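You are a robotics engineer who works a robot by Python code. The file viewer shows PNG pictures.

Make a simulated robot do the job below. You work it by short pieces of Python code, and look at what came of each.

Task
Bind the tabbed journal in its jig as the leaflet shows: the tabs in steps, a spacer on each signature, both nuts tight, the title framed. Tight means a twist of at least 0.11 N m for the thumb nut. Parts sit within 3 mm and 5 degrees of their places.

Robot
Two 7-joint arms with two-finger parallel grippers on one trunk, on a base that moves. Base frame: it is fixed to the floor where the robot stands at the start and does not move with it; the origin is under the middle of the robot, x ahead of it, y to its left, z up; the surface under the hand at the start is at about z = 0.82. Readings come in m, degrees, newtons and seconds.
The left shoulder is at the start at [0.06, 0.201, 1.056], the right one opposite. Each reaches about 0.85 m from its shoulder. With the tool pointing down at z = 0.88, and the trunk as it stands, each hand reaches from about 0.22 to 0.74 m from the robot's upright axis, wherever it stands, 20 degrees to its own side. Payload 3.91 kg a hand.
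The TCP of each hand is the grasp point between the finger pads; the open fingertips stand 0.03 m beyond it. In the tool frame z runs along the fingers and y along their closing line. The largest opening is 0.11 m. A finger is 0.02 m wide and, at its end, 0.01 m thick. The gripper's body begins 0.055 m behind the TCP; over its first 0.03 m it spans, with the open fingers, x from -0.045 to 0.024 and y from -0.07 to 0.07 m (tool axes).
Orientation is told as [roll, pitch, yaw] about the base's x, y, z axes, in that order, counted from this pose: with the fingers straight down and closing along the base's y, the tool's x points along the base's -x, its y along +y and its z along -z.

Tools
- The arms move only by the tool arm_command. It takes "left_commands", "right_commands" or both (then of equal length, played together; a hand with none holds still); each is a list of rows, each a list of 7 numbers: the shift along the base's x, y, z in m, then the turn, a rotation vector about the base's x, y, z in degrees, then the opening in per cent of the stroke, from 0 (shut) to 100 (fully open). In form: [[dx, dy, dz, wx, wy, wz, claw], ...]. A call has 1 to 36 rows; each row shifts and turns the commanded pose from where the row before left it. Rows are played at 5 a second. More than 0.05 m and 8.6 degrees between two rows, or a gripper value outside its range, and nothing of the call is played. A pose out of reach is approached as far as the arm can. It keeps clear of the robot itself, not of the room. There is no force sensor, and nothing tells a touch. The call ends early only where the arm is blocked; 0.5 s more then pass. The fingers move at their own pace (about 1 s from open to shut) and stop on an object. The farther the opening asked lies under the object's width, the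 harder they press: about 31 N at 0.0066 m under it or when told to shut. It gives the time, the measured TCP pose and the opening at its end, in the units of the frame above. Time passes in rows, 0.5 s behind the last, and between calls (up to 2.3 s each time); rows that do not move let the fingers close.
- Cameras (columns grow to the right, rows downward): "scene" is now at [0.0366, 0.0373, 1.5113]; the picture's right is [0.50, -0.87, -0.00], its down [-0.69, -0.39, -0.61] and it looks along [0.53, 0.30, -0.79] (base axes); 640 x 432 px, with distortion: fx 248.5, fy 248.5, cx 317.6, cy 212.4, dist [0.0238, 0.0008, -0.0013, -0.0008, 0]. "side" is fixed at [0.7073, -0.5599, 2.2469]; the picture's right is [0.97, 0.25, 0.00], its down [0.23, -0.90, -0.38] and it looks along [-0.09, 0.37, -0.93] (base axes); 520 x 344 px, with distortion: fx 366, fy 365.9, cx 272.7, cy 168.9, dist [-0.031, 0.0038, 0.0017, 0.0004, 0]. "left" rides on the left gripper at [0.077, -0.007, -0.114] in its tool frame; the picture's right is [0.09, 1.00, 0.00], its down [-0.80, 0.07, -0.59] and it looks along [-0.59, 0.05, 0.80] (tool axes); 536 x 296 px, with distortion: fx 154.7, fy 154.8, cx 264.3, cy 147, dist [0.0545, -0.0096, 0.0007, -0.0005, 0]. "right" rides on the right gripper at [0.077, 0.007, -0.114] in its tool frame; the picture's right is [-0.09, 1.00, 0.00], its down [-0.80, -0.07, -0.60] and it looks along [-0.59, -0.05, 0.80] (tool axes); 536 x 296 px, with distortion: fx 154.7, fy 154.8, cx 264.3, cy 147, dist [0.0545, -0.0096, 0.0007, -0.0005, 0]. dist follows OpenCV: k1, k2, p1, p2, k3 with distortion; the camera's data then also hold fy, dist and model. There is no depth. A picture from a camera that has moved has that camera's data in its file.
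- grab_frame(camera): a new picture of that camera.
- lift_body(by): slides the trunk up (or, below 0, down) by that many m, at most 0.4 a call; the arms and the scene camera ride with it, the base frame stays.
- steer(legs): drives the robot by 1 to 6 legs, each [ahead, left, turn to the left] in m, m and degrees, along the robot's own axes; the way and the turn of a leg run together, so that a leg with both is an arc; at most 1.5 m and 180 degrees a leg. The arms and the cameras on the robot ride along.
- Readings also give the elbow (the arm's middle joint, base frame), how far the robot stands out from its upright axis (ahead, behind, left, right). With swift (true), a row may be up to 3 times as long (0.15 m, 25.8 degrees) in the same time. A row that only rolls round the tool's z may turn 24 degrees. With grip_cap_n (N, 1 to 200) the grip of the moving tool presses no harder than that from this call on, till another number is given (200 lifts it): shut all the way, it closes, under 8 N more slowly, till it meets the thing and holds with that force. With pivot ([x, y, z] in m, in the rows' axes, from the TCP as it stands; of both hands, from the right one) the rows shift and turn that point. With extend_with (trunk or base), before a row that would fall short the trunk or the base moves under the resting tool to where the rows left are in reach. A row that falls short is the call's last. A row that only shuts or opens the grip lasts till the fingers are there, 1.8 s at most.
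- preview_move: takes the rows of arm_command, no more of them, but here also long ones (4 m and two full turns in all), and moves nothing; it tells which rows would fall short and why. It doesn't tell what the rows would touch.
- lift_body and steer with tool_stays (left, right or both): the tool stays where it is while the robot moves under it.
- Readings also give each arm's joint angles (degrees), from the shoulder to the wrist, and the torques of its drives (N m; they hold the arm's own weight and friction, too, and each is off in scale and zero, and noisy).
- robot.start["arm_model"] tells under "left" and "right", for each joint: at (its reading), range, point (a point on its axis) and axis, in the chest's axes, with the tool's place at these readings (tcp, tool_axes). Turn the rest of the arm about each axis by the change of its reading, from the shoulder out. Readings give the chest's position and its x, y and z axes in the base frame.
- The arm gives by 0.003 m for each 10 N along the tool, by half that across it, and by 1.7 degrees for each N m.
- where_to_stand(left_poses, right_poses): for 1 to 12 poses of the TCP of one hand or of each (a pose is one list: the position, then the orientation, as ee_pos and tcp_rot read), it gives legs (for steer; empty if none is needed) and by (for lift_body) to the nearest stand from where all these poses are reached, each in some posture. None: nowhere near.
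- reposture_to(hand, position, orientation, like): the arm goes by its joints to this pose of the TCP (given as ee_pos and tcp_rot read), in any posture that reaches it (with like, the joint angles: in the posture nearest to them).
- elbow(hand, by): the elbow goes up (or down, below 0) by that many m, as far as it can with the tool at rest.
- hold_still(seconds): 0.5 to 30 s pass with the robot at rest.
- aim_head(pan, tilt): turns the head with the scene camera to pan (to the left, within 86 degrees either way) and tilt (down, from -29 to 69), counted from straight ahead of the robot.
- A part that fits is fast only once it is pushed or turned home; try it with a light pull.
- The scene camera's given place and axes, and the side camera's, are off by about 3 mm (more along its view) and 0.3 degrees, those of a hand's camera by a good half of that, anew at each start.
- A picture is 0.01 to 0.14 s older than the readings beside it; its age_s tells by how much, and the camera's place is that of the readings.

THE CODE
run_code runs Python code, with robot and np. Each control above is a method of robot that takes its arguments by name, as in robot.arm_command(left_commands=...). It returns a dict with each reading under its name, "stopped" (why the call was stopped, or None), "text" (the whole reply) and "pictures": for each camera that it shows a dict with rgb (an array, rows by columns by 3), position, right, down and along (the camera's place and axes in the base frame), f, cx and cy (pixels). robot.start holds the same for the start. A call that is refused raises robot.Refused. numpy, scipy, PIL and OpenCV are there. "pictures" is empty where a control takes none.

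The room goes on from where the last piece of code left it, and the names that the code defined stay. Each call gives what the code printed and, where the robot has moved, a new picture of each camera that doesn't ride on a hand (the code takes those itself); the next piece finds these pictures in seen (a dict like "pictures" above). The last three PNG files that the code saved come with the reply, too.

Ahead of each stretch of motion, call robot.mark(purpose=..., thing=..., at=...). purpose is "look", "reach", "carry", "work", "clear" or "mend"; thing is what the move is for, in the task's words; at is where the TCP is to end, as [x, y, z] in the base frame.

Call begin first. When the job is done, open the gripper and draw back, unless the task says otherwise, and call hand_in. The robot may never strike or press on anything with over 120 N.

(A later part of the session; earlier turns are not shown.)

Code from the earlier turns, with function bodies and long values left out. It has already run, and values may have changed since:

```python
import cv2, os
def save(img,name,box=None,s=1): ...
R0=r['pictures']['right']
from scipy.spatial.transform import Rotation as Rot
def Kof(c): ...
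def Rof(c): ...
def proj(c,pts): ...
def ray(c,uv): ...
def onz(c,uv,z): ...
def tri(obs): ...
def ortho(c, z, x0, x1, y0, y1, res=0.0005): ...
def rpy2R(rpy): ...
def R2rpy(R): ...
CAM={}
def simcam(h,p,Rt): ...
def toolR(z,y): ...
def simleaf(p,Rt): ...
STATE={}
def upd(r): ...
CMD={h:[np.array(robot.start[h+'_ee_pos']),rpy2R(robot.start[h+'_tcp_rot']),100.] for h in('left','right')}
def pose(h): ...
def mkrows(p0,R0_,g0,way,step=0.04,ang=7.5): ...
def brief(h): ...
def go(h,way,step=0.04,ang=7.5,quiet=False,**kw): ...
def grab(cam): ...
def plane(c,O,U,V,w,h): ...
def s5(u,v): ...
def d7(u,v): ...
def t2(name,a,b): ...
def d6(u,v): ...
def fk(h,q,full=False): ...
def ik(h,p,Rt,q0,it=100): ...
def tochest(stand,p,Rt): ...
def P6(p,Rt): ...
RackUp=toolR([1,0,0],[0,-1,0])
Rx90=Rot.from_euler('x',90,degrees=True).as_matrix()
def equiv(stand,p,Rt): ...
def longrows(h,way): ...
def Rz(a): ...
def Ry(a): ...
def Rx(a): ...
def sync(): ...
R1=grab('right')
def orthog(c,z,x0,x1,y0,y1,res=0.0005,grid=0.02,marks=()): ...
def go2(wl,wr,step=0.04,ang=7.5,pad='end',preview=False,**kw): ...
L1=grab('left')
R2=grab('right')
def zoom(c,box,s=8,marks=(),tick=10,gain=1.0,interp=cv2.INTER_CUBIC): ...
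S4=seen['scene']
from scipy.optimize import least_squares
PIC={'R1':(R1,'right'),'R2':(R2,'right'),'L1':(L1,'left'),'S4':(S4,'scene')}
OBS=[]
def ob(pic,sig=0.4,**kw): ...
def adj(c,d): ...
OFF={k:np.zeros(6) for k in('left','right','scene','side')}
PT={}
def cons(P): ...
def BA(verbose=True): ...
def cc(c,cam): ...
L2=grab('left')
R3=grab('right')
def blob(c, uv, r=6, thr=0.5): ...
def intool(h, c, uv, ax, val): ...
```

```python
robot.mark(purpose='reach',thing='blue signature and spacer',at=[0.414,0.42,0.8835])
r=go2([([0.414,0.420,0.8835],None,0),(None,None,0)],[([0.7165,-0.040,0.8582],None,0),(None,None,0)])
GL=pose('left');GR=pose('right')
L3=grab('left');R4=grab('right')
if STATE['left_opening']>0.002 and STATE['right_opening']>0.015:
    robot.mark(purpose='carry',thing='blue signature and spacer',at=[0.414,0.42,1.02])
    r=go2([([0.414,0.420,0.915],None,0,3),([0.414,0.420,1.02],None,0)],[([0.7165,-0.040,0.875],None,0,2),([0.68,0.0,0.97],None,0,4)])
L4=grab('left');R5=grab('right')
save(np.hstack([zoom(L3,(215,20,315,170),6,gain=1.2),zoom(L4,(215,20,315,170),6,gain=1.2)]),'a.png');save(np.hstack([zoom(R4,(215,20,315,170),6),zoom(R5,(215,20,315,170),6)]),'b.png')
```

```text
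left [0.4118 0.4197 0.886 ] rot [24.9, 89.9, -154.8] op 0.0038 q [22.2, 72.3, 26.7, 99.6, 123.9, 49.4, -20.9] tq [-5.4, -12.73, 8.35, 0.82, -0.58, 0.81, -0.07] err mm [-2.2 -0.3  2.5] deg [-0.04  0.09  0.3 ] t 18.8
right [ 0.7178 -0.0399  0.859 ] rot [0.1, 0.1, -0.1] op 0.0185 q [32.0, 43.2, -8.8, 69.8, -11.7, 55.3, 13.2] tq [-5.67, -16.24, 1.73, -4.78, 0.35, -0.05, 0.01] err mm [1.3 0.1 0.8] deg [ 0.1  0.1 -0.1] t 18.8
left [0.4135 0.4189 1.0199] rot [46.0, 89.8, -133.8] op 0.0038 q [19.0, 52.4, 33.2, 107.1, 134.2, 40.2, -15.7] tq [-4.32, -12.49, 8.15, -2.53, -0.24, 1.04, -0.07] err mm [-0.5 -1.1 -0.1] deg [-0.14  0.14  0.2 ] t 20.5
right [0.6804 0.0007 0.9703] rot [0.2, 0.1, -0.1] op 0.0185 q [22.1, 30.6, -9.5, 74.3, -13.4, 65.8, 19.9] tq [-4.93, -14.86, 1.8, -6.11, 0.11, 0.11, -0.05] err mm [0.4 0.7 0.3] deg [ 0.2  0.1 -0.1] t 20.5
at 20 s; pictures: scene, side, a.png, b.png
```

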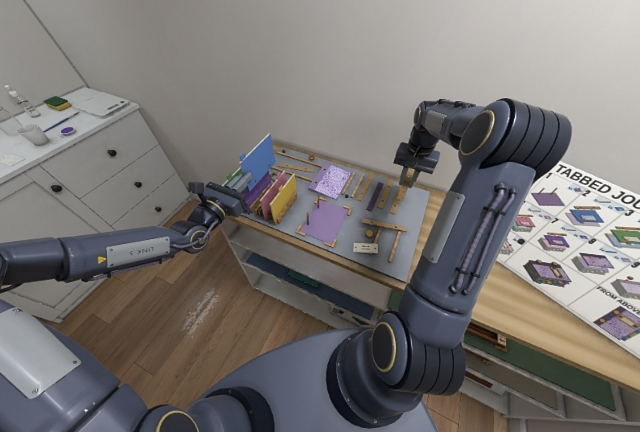

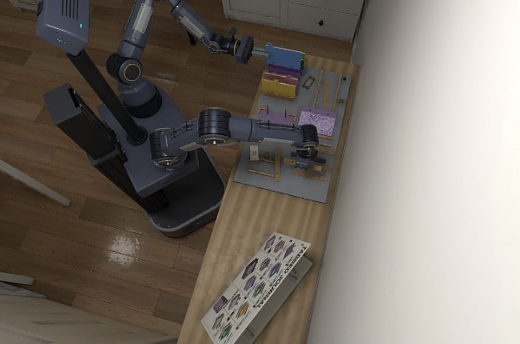

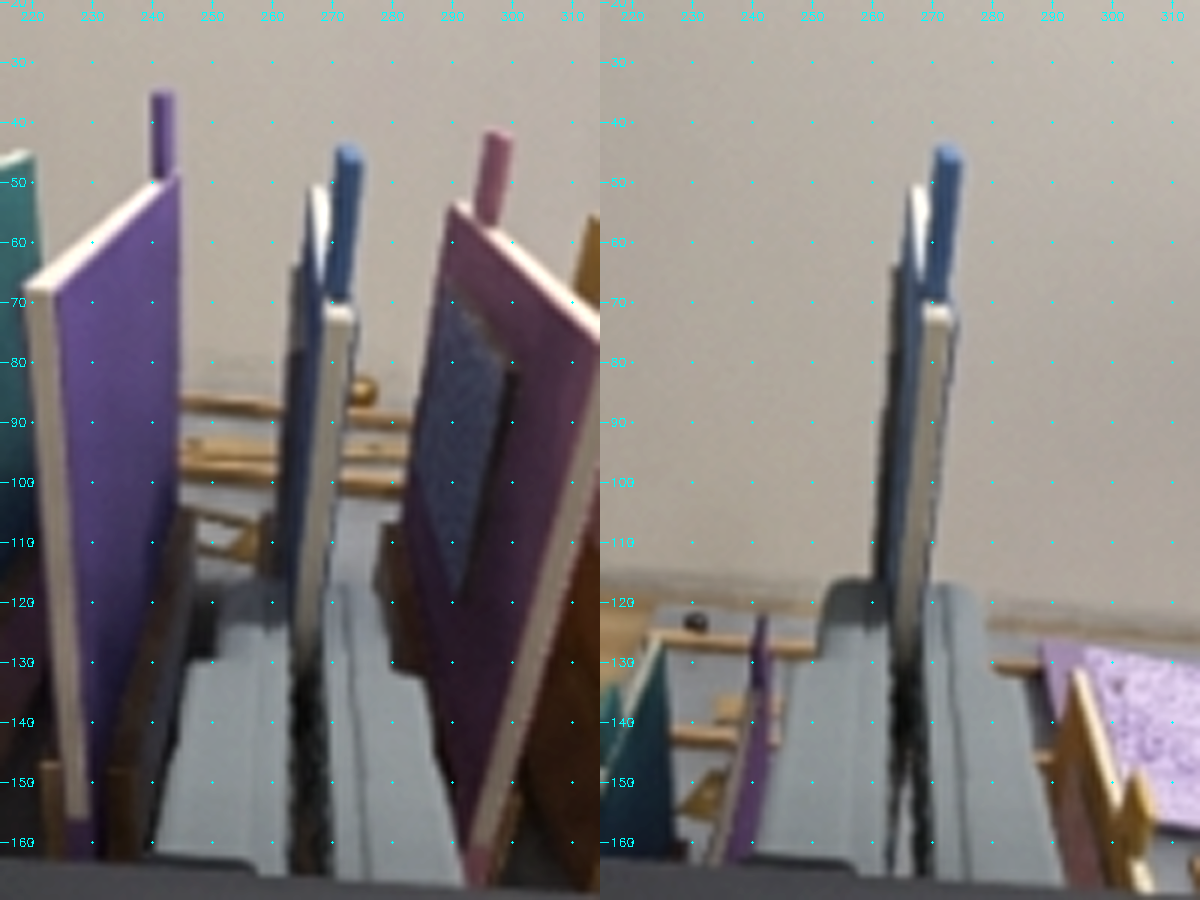

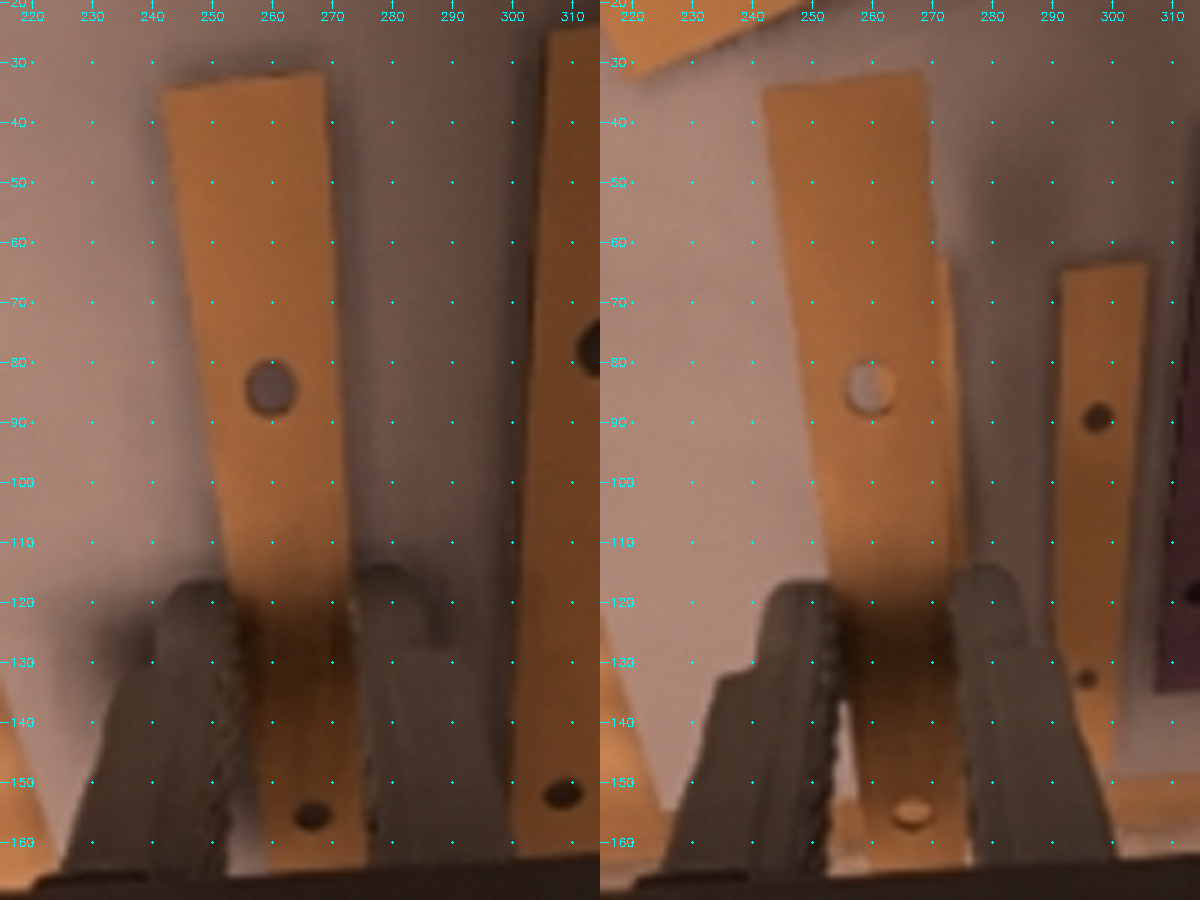

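```python
Flat=Rx90@RackUp
robot.mark(purpose='carry',thing='blue signature',at=[0.4256,0.178,0.906])
way=[([0.4256,0.27,1.0],Flat,0),([0.4256,0.20,0.94],Flat,0),([0.4256,0.178,0.906],Flat,0,2)]
print(robot.preview_move(left_commands=mkrows(*CMD['left'],way)[0])['text'])
r=go('left',way)
robot.mark(purpose='carry',thing='spacer',at=[0.55,0.215,0.965])
r=go('right',[([0.58,0.18,0.975],None,0),([0.55,0.215,0.965],None,0,2)])
L5=grab('left');R6=grab('right')
save(R6,'a.png',s=2.5);save(L5,'b.png',s=2.5)
```

```text
every row is in reach
left [0.4256 0.1761 0.9076] rot [-89.9, 0.1, 89.9] op 0.0038 q [-14.5, 79.2, 22.3, 114.7, 163.1, 80.3, -129.7] tq [-3.69, -13.0, 6.52, -0.25, -0.67, 0.68, -0.03] err mm [ 0.  -1.9  1.6] deg [-0.1  0.1 -0.1] t 24.3
right [0.551  0.2168 0.9656] rot [0.2, 0.1, -0.1] op 0.0185 q [-4.6, 37.1, -6.4, 81.2, -18.1, 62.6, 53.2] tq [-5.42, -14.7, 2.13, -5.5, 0.09, 0.07, 0.01] err mm [1.  1.8 0.6] deg [ 0.2  0.1 -0.1] t 26.4
at 26 s; pictures: scene, side, a.png, b.png
```

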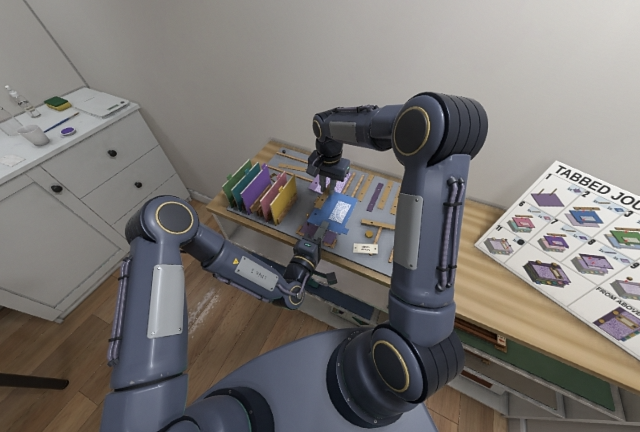

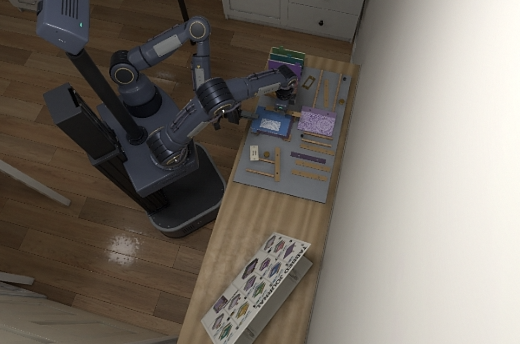

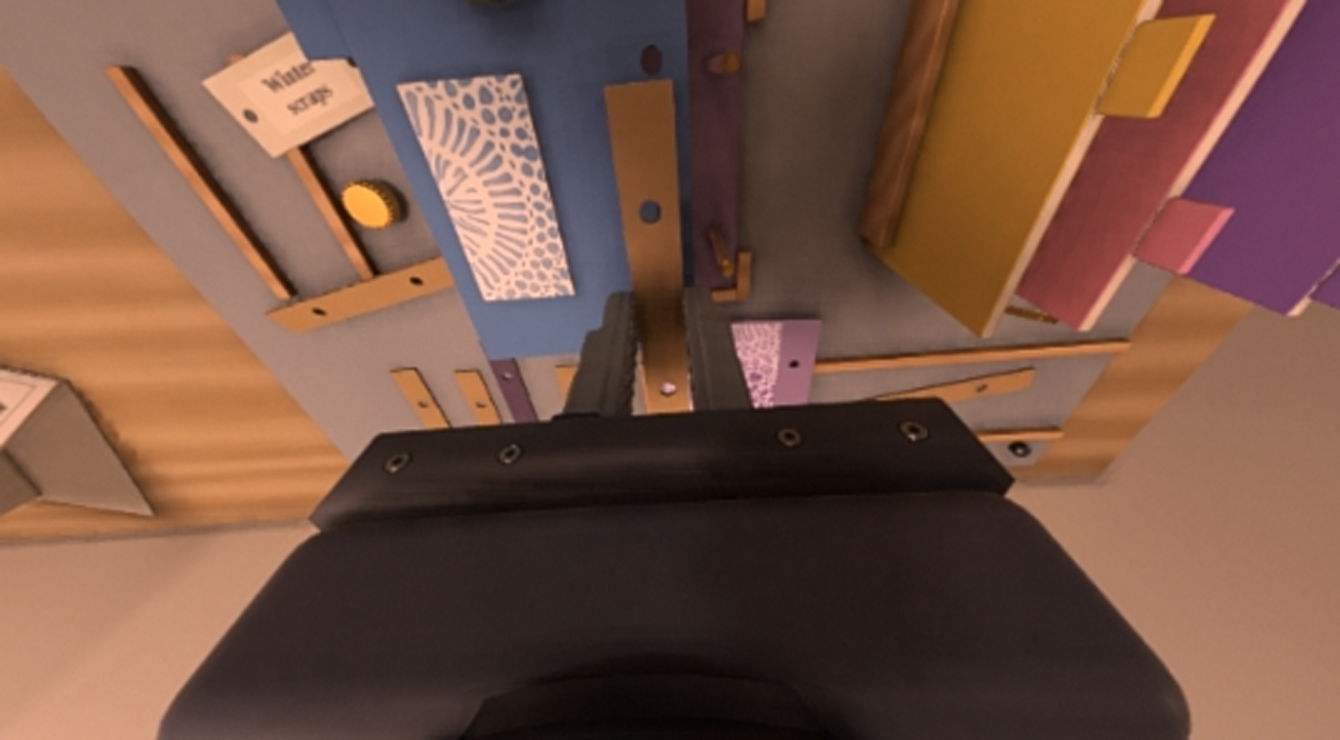

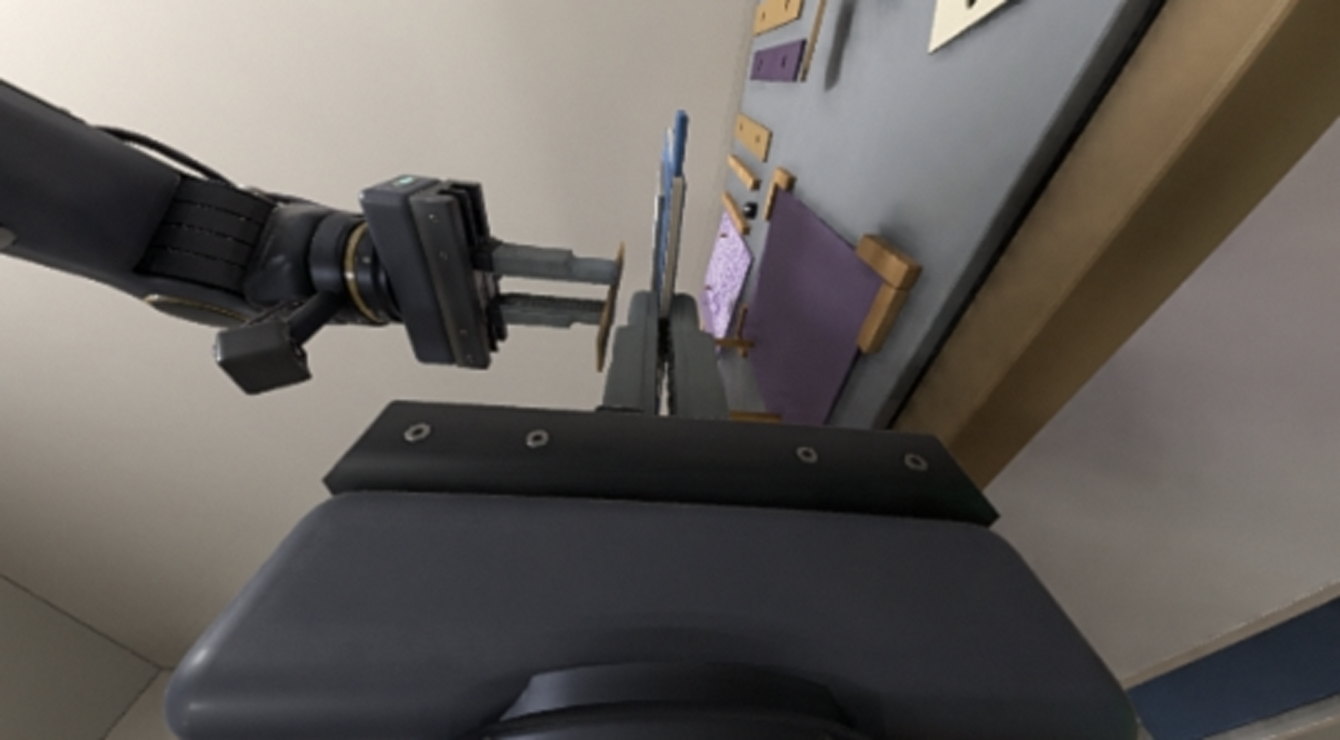

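```python
c=cc(R6,'right')
pred=proj(c,[PT['pnt'],PT['pft'],PT['pnb'],PT['pfb']]); print(pred)
pl,Rl=pose('left')
HL=np.array([[-0.0475,-0.0025,0.0477],[-0.0475,-0.0025,0.1277]])
ph=proj(c,pl+HL@Rl.T); print(ph)
save(zoom(R6,(235,0,325,130),11,marks=list(pred)+list(ph),gain=1.5),'a.png')
way=[([0.4256,0.202,0.904],Flat,0),([0.4256,0.202,0.845],Flat,0,3),([0.385,0.202,0.845],Flat,0,2),([0.385,0.3,0.89],Rx(45)@RackUp,0),([0.385,0.526,0.885],RackUp,0)]
print(robot.preview_move(left_commands=mkrows(*CMD['left'],way)[0])['text'])
print(STATE['left_elbow'])
```

```text
[[293.7878  22.2722]
 [291.6075 107.1017]
 [285.9296  24.0197]
 [285.8204  91.3121]]
[[265.7766  25.9828]
 [271.2699 114.4831]]
every row is in reach
[0.1629, 0.3711, 1.1478]
at 26 s; pictures: scene, side, a.png
```

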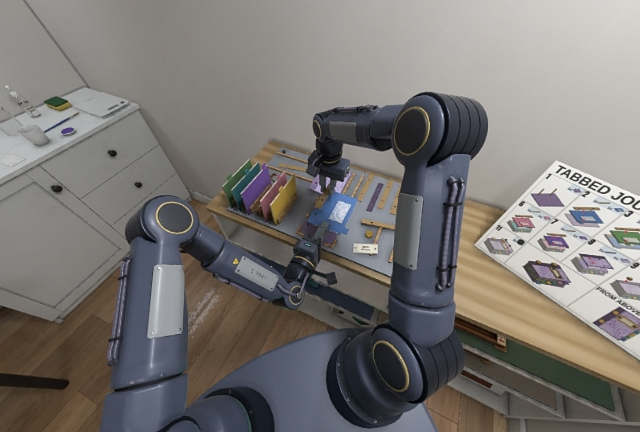

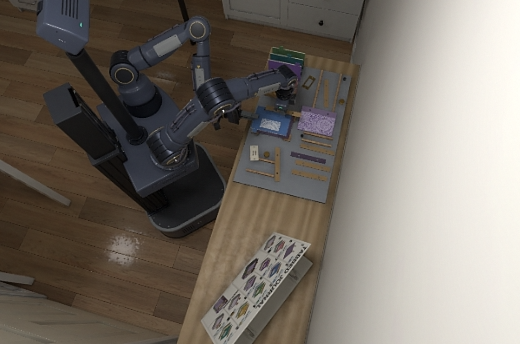

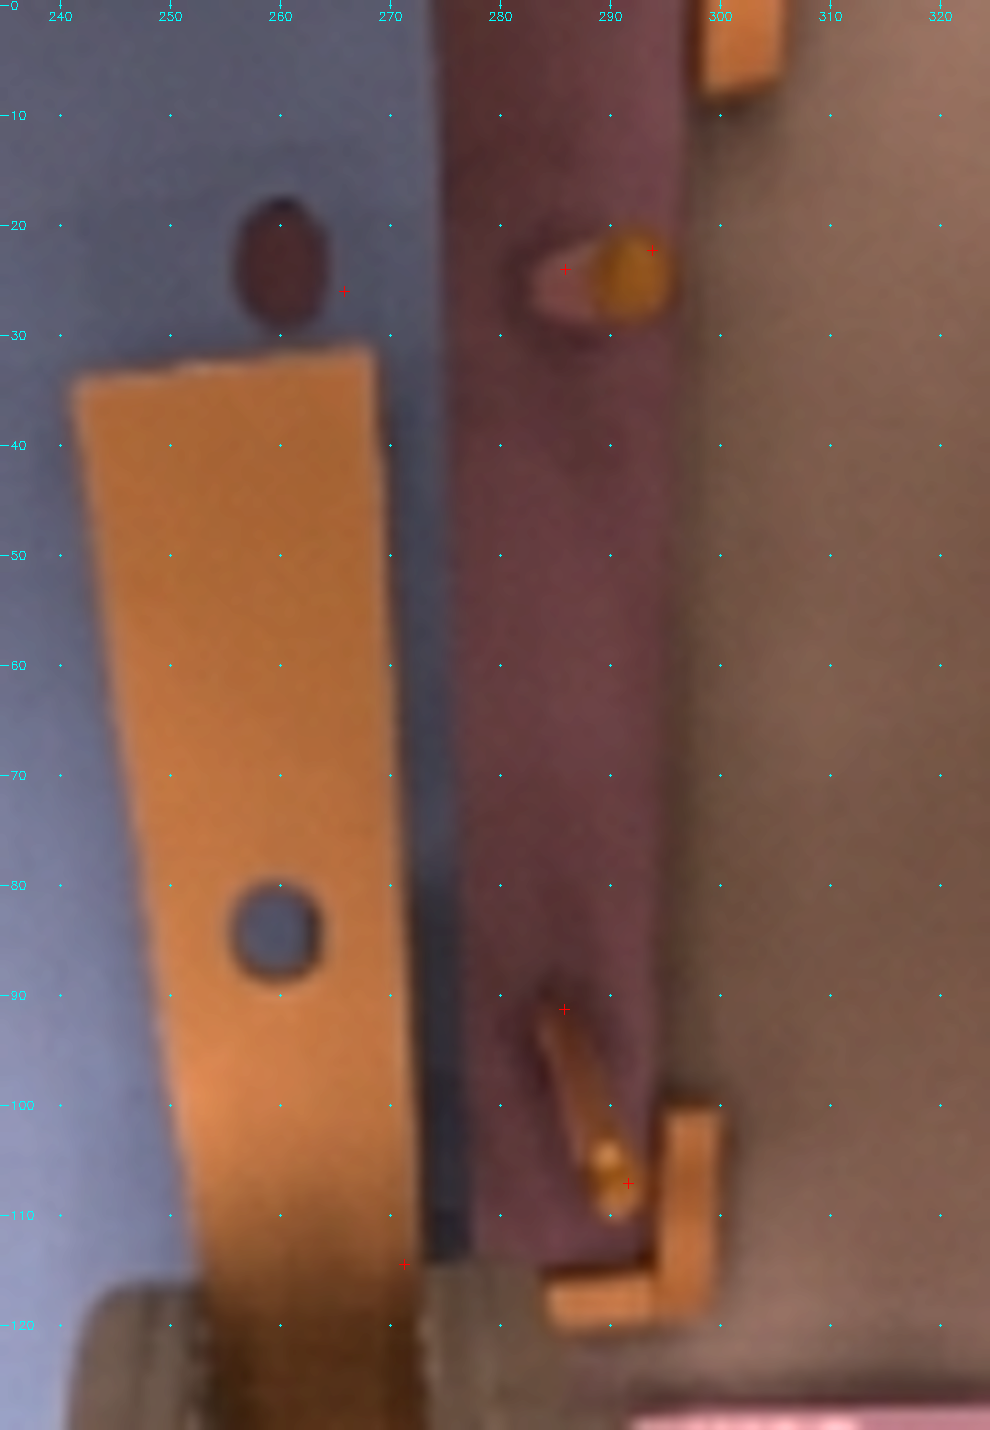

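```python
for nm,c,p,rp in (('R0',R0,[0.4338,-0.2963,1.0642],[.1,.1,0]),('R1',R1,[0.5684,0.0624,1.0205],[-.1,-.1,.3]),('R2',R2,[0.7015,-0.0392,0.9202],[.1,.2,0]),('R3',R3,[0.7176,-0.0395,0.8591],[.2,.1,-.1]),('R4',R4,[0.7178,-0.0399,0.859],[.1,.1,-.1]),('R5',R5,[0.6804,0.0007,0.9703],[.2,.1,-.1]),('R6',R6,[0.551,0.2168,0.9656],[.2,.1,-.1]),
  ('L1',L1,[0.3445,0.4232,0.8964],[84.6,89.9,-95.3]),('L2',L2,[0.4127,0.4182,0.8859],[85.6,89.7,-94.4]),('L3',L3,[0.4118,0.4197,0.886],[24.9,89.9,-154.8]),('L5',L5,[0.4256,0.1761,0.9076],[-89.9,.1,89.9])):
    Rt=rpy2R(rp); h='right' if nm[0]=='R' else 'left'
    print(nm,Rt.T@(c['position']-p),Rot.from_matrix((Rof(c)@Rt).T@CAM[h][1]).as_rotvec(degrees=True).round(2),c['age_s'])
g=robot.grab_frame(camera='right'); print(g.keys()); R7=g['pictures']['right']
print(R6['position'],R7['position'],R6['along'],R7['along'])
for c in (R6,R7): print(blob(c,(260.2,23.5),8),blob(c,(259.6,84.3),7))
c=cc(R7,'right'); pred=proj(c,[PT['pnt'],PT['pft'],PT['pnb'],PT['pfb']])
save(zoom(R7,(235,0,325,130),11,marks=list(pred),gain=1.5),'a.png')
```

```text
R0 [ 0.0776  0.0052 -0.1132] [0. 0. 0.] 0.117
R1 [ 0.0777  0.0062 -0.112 ] [-0.03  0.13 -0.04] 0.126
R2 [ 0.0786  0.0055 -0.112 ] [ 0.05  0.03 -0.03] 0.126
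R3 [ 0.0769  0.0074 -0.1124] [-0.1   0.03 -0.17] 0.109
R4 [ 0.0776  0.0059 -0.1149] [ 0.04 -0.02 -0.09] 0.126
R5 [ 0.0767  0.0063 -0.1138] [ 0.05  0.04 -0.13] 0.109
R6 [ 0.0768  0.0054 -0.1122] [-0.04  0.01 -0.1 ] 0.108
L1 [ 0.0782 -0.0052 -0.1136] [0.02 0.13 0.08] 0.105
L2 [ 0.0777 -0.0052 -0.114 ] [0.14 0.06 0.35] 0.122
L3 [ 0.0762 -0.0049 -0.1129] [-0.04  0.09  0.15] 0.105
L5 [ 0.0773 -0.0076 -0.1141] [-0.05  0.13  0.09] 0.121
dict_keys(['stopped', 'text', 'taken', 'pictures'])
[0.4744 0.2219 1.078 ] [0.4744 0.2219 1.078 ] [ 0.5915 -0.0497 -0.8047] [ 0.5915 -0.0497 -0.8047]
(array([260.199 ,  23.9108]), np.float64(10.521459255336024)) (array([259.7816,  84.3431]), np.float64(8.954257286519285))
(array([260.2137,  23.9045]), np.float64(10.44724476577)) (array([259.7743,  84.314 ]), np.float64(8.95623198216277))
at 26 s; pictures: a.png
```

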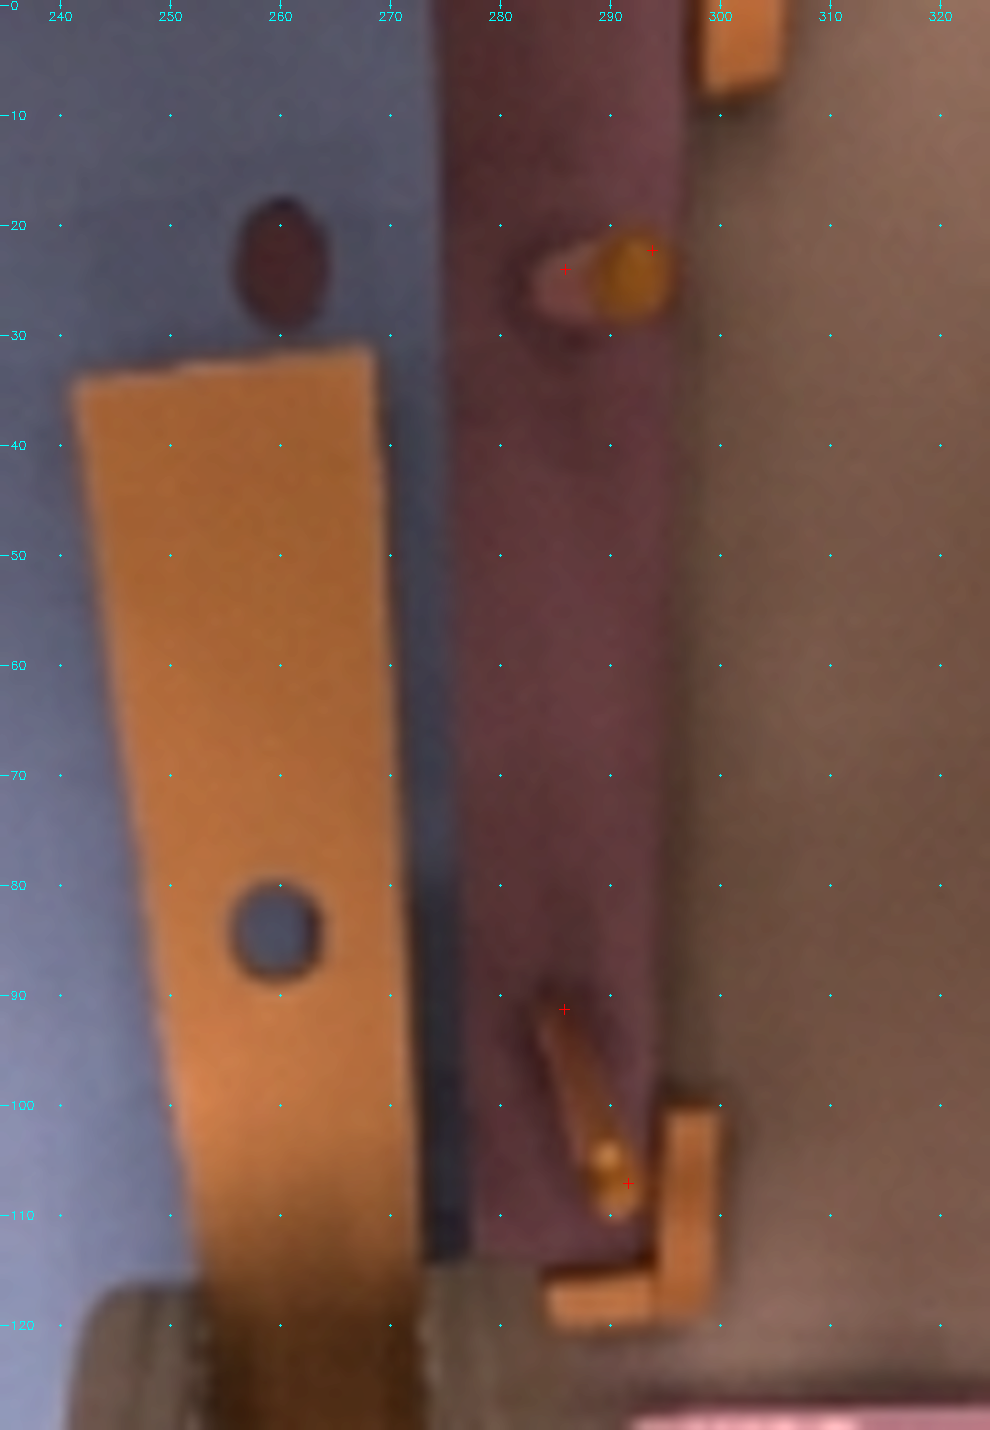

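```python
import inspect
PIC['R6']=(R6,'right')
ob('R6',0.4,pnt=(292.3,24.6),pft=(290.7,110.2),pfb=(284.8,92),pnb=(285,25.8),jFL=(299,119.3),
   cardR=blob(R6,(100.2,45.8),5)[0],El=blob(R6,(166.2,112),4)[0],Er=blob(R6,(127.3,124.2),4)[0],CovN=blob(R6,(317.2,145.2),4)[0],Bn=blob(R6,(169,161),3)[0],Cn=blob(R6,(192.3,161.8),3)[0],Sn=blob(R6,(202.8,150),3)[0],covNL=(328.3,127.6),Fl=blob(R6,(392.6,154.4),3)[0])
print(OBS[-9:])
def BA(verbose=True,sp=0.0008,sr=0.08):
    from collections import Counter
    cnt=Counter(k for _,k,_,_ in OBS); names=[k for k in cnt if cnt[k]>=2]
    for k in names:
        if k not in PT: PT[k]=tri([(PIC[p][0],uv) for p,kk,uv,_ in OBS if kk==k])[0]
    cams=list(OFF); pics=list(PIC)
    x0=np.r_[np.concatenate([OFF[c] for c in cams]),np.concatenate([DP.get(p,np.zeros(6)) for p in pics]),np.concatenate([PT[k] for k in names])]
    sc={'left':[.0017]*3+[.17]*3,'right':[.0017]*3+[.17]*3,'scene':[.003,.003,.004]+[.3]*3,'side':[.003,.003,.006]+[.3]*3}
    by={p:[(names.index(k),uv,s) for pp,k,uv,s in OBS if pp==p and k in names] for p in pics}
    def unpack(x):
        n0=6*len(cams);n1=n0+6*len(pics)
        return dict(zip(cams,x[:n0].reshape(-1,6))),dict(zip(pics,x[n0:n1].reshape(-1,6))),x[n1:].reshape(-1,3)
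    def res(x,rep=False):
        O,Dp,X=unpack(x); o=[]
        for p in pics:
            if not by[p]: continue
            c=adj(PIC[p][0],O[PIC[p][1]]+Dp[p]); e=proj(c,X[[b[0] for b in by[p]]])-np.array([b[1] for b in by[p]])
            if rep: print(p,'rms',e.std().round(2),(Dp[p][:3]*1000).round(1),Dp[p][3:].round(2),[(names[b[0]],ee.round(1).tolist()) for b,ee in zip(by[p],e) if np.abs(ee).max()>0.8])
            o+=list((e/np.array([b[2] for b in by[p]])[:,None]).ravel())
        for c in cams: o+=list(O[c]/sc[c])
        for p in pics: o+=list(Dp[p]/([sp]*3+[sr]*3))
        return np.r_[o,cons(dict(zip(names,X)))]
    s=least_squares(res,x0,x_scale='jac',loss='soft_l1',f_scale=2,max_nfev=30)
    O,Dp,X=unpack(s.x); OFF.update(O); PT.update(zip(names,X)); DP.update(Dp)
    if verbose: res(s.x,True); print(O)
DP={}
BA()
def fc(n): return adj(PIC[n][0],OFF[PIC[n][1]]+DP[n])
print({k:PT[k] for k in('pnt','pft','pnb','An','bluBN')})
c=fc('R6')
print('hole',onz(c,[(260.2,23.9)],0.9085),'tips',onz(c,[(292.3,24.6),(290.7,110.2)],PT['pnt'][2]))
def edgepts(c,pts,d,L=4):
    # sub-pixel edge along direction d near each point
    out=[];d=np.array(d,float);d/=np.linalg.norm(d); im=c['rgb'].astype(np.float32)
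    for p in pts:
        t=np.arange(-L,L+.01,0.1); xy=(np.array(p)+t[:,None]*d).astype(np.float32)
        v=cv2.remap(im,xy[:,:1].copy(),xy[:,1:].copy(),cv2.INTER_CUBIC)[:,0]
        g=np.linalg.norm(v[6:]-v[:-6],axis=1); i=g.argmax(); lo=max(i-6,0);hi=i+7; w=np.clip(g[lo:hi]-0.5*g[i],0,None)
        out.append(np.array(p)+d*((t[3:-3][lo:hi]*w).sum()/w.sum()))
    return np.array(out)
E=edgepts(R6,[(274+v*0.03,v) for v in (2,10,20,30,40,50,60,70)],(1,0),2); print(onz(c,E,0.9095))
```

```text
[('R6', 'cardR', array([99.6661, 45.9345]), 0.4), ('R6', 'El', array([166.0581, 111.9845]), 0.4), ('R6', 'Er', array([127.1211, 124.3075]), 0.4), ('R6', 'CovN', array([317.1839, 145.2231]), 0.4), ('R6', 'Bn', array([168.6226, 161.4368]), 0.4), ('R6', 'Cn', array([191.7798, 161.683 ]), 0.4), ('R6', 'Sn', array([202.8196, 149.4886]), 0.4), ('R6', 'covNL', array([328.3, 127.6]), 0.4), ('R6', 'Fl', array([392.2863, 154.7923]), 0.4)]
R1 rms 0.19 [0.1 0.2 0.6] [-0.01  0.   -0.11] []
R2 rms 0.08 [0.2 0.7 0.2] [ 0.03 -0.01  0.01] []
L1 rms 0.19 [ 0.1  0.1 -0.3] [ 0.01 -0.02 -0.02] []
S4 rms 0.2 [ 0.1 -0.1  0. ] [-0.01  0.   -0.  ] []
R3 rms 0.1 [-0.9 -0.3 -1. ] [0.   0.02 0.01] []
L2 rms 0.16 [-0.1  0.1  0.1] [0.01 0.02 0.01] []
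R6 rms 0.35 [ 0.5 -0.5  0.1] [ 0.01 -0.01  0.07] [('pft', [-0.0, -1.5])]
{'left': array([-0.0002,  0.0008, -0.0008,  0.092 , -0.0045, -0.0663]), 'right': array([ 0.0002,  0.0004,  0.0003,  0.2051, -0.0131, -0.0069]), 'scene': array([ 0.0016, -0.0015,  0.0001, -0.1689,  0.038 , -0.0124]), 'side': array([ 0., -0., -0., -0.,  0., -0.])}
{'pnt': array([0.4739, 0.2488, 0.8952]), 'pft': array([0.5539, 0.2489, 0.8952]), 'pnb': array([0.4739, 0.2488, 0.8321]), 'An': array([ 0.6772, -0.0398,  0.8322]), 'bluBN': array([0.4254, 0.4192, 0.8287])}
hole [[0.4711 0.2199 0.9085]] tips [[0.474  0.2487 0.8952]
 [0.5559 0.249  0.8952]]
[[0.4592 0.2317 0.9095]
 [0.4638 0.2321 0.9095]
 [0.4698 0.232  0.9095]
 [0.4761 0.2319 0.9095]
 [0.483  0.2319 0.9095]
 [0.4903 0.2318 0.9095]
 [0.4981 0.2314 0.9095]
 [0.5066 0.2318 0.9095]]
at 26 s; pictures: none, as the robot has not moved
```

```python
robot.mark(purpose='carry',thing='blue signature',at=[0.4285,0.2068,0.904])
r=go('left',[([0.4285,0.2068,0.904],Rz(0.2)@Flat,0,3)])
R8=grab('right');L6=grab('left')
c=fc('R6')
pred=proj(c,[[*PT['pnt'][:2],0.9065],[*PT['pft'][:2],0.9065]]); print(pred)
save(zoom(R8,(255,0,325,130),9,marks=list(pred),gain=1.5),'a.png')
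save(zoom(L6,(230,40,370,175),8,gain=1.3),'b.png')
```

```text
left [0.4282 0.2055 0.9041] rot [-89.9, 0.3, 90.3] op 0.0038 q [-11.0, 77.9, 20.9, 113.7, 159.8, 77.5, -127.9] tq [-3.75, -13.0, 6.46, -0.35, -0.79, 0.75, -0.04] err mm [-0.3 -1.3  0.1] deg [-0.3  0.1  0.1] t 27.3
[[294.3375  24.2317]
 [292.02   112.554 ]]
at 27 s; pictures: scene, side, a.png, b.png
```

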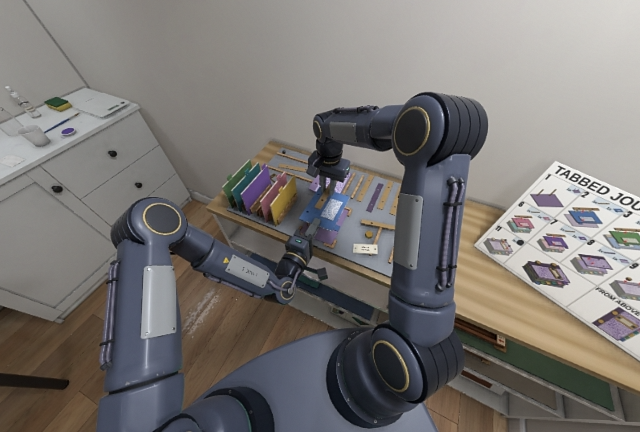

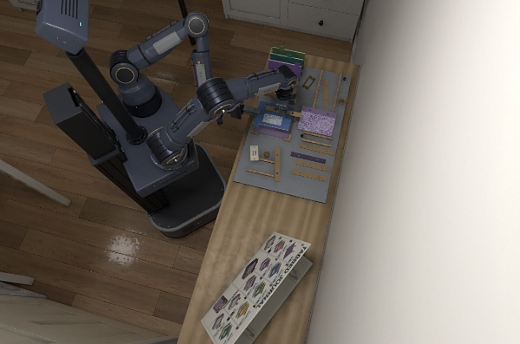

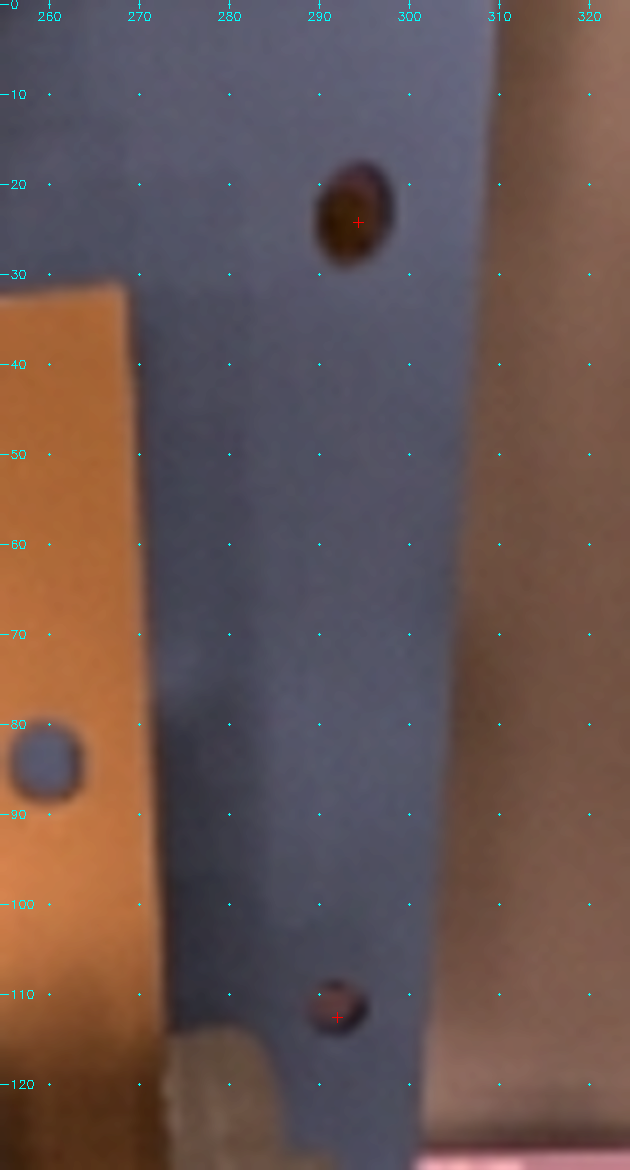

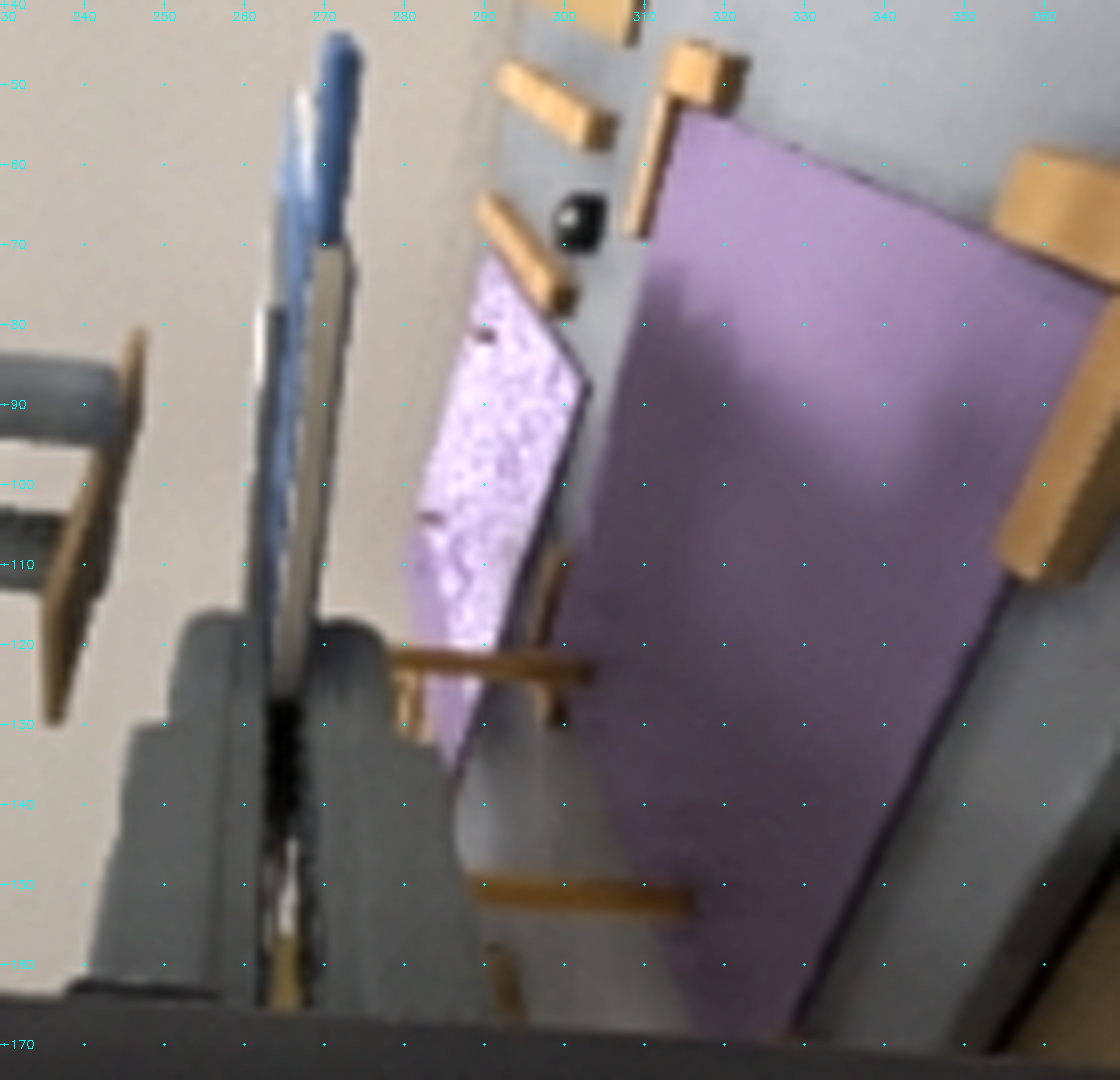

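```python
print(blob(R8,(293.9,23.3),8),blob(R8,(291.8,111.5),5))
r=go('left',[([0.4292,0.2071,0.900],None,0,1),([0.4292,0.2071,0.887],None,0,4)])
R9=grab('right');L7=grab('left')
c=fc('R6')
pred=proj(c,[[*PT['pnt'][:2],0.8895],[*PT['pft'][:2],0.8895]]); print(pred)
save(zoom(R9,(255,0,325,130),9,marks=list(pred),gain=1.5),'a.png')
save(np.hstack([zoom(L6,(240,40,320,175),8,gain=1.3),zoom(L7,(240,40,320,175),8,gain=1.3)]),'b.png')
```

```text
(array([293.8418,  23.4619]), np.float64(9.440697438826296)) (array([291.9554, 111.6545]), np.float64(6.886811529393324))
left [0.428  0.2061 0.8898] rot [-90.2, 0.2, 90.3] op 0.0038 q [-10.7, 80.4, 19.5, 112.0, 157.9, 78.5, -127.3] tq [-3.95, -11.56, 5.13, 0.09, -0.36, 0.45, 0.0] err mm [-1.2 -1.   2.8] deg [-0.2 -0.2  0.1] t 28.6
[[291.5218  24.6806]
 [290.0727 106.9081]]
at 29 s; pictures: scene, side, a.png, b.png
```

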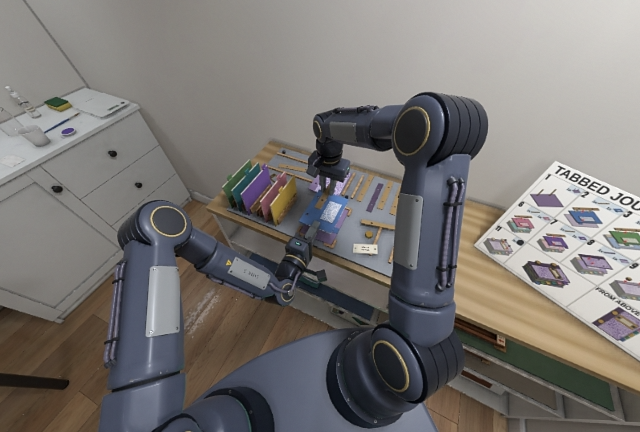

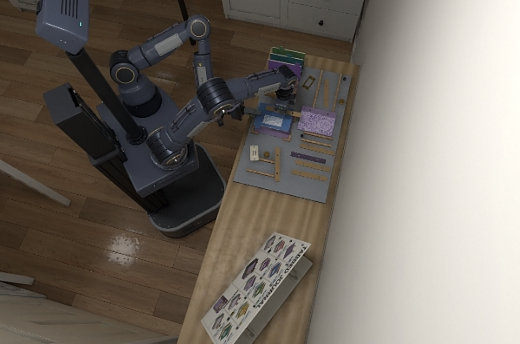

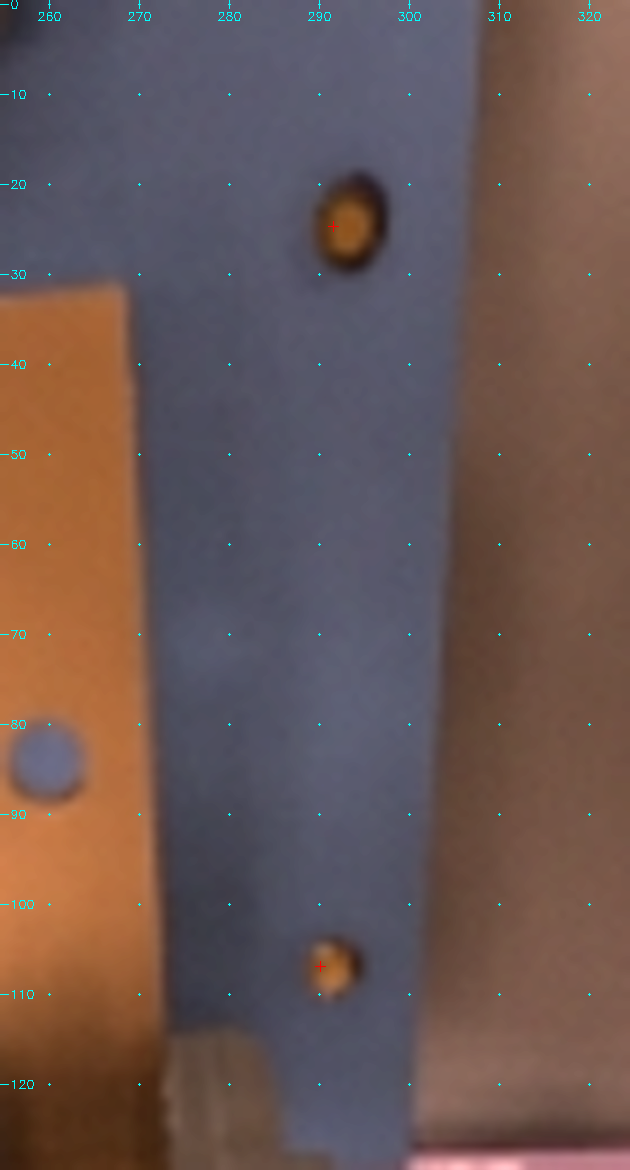

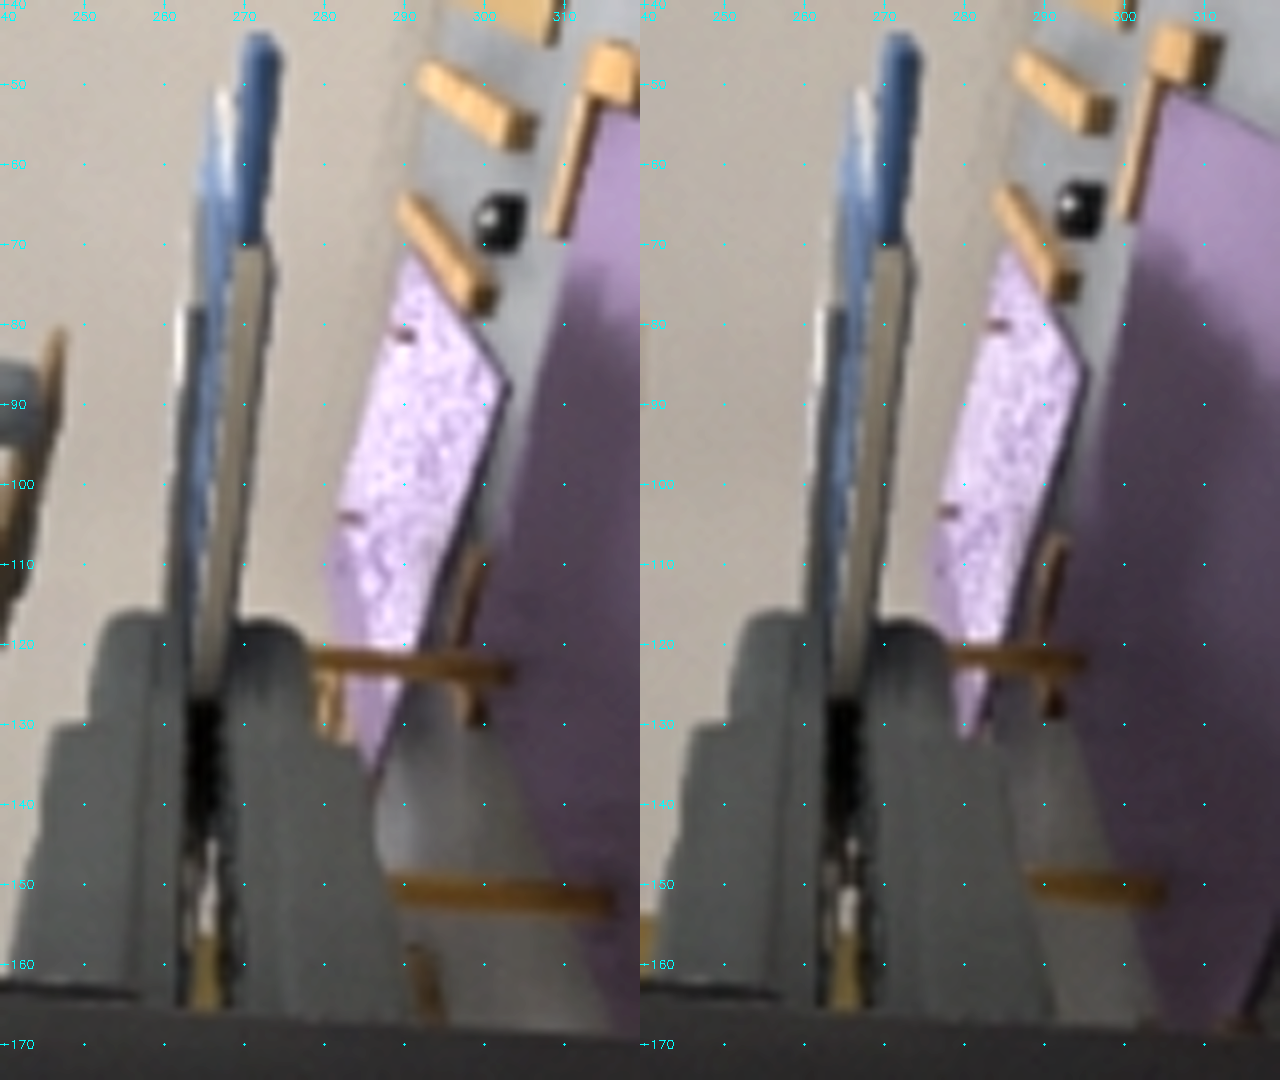

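```python
r=go('left',[([0.4297,0.2060,0.884],None,0,2),([0.4297,0.2060,0.872],None,0,2)])
R10=grab('right');L8=grab('left')
pred=proj(c,[[*PT['pnt'][:2],0.876],[*PT['pft'][:2],0.876]]); print(pred)
save(zoom(R10,(255,0,325,130),9,marks=list(pred),gain=1.5),'a.png')
save(np.hstack([zoom(L7,(240,40,320,175),8,gain=1.3),zoom(L8,(240,40,320,175),8,gain=1.3)]),'b.png')
```

```text
left [0.4279 0.2053 0.8739] rot [-89.8, 0.1, 90.3] op 0.0038 q [-10.7, 82.9, 18.6, 110.4, 156.9, 79.2, -127.0] tq [-3.64, -12.64, 5.98, -0.22, -0.76, 0.75, -0.03] err mm [-1.8 -0.7  1.9] deg [-0.1  0.2  0.1] t 29.8
[[289.6293  24.9807]
 [288.7092 102.9452]]
at 30 s; pictures: scene, side, a.png, b.png
```

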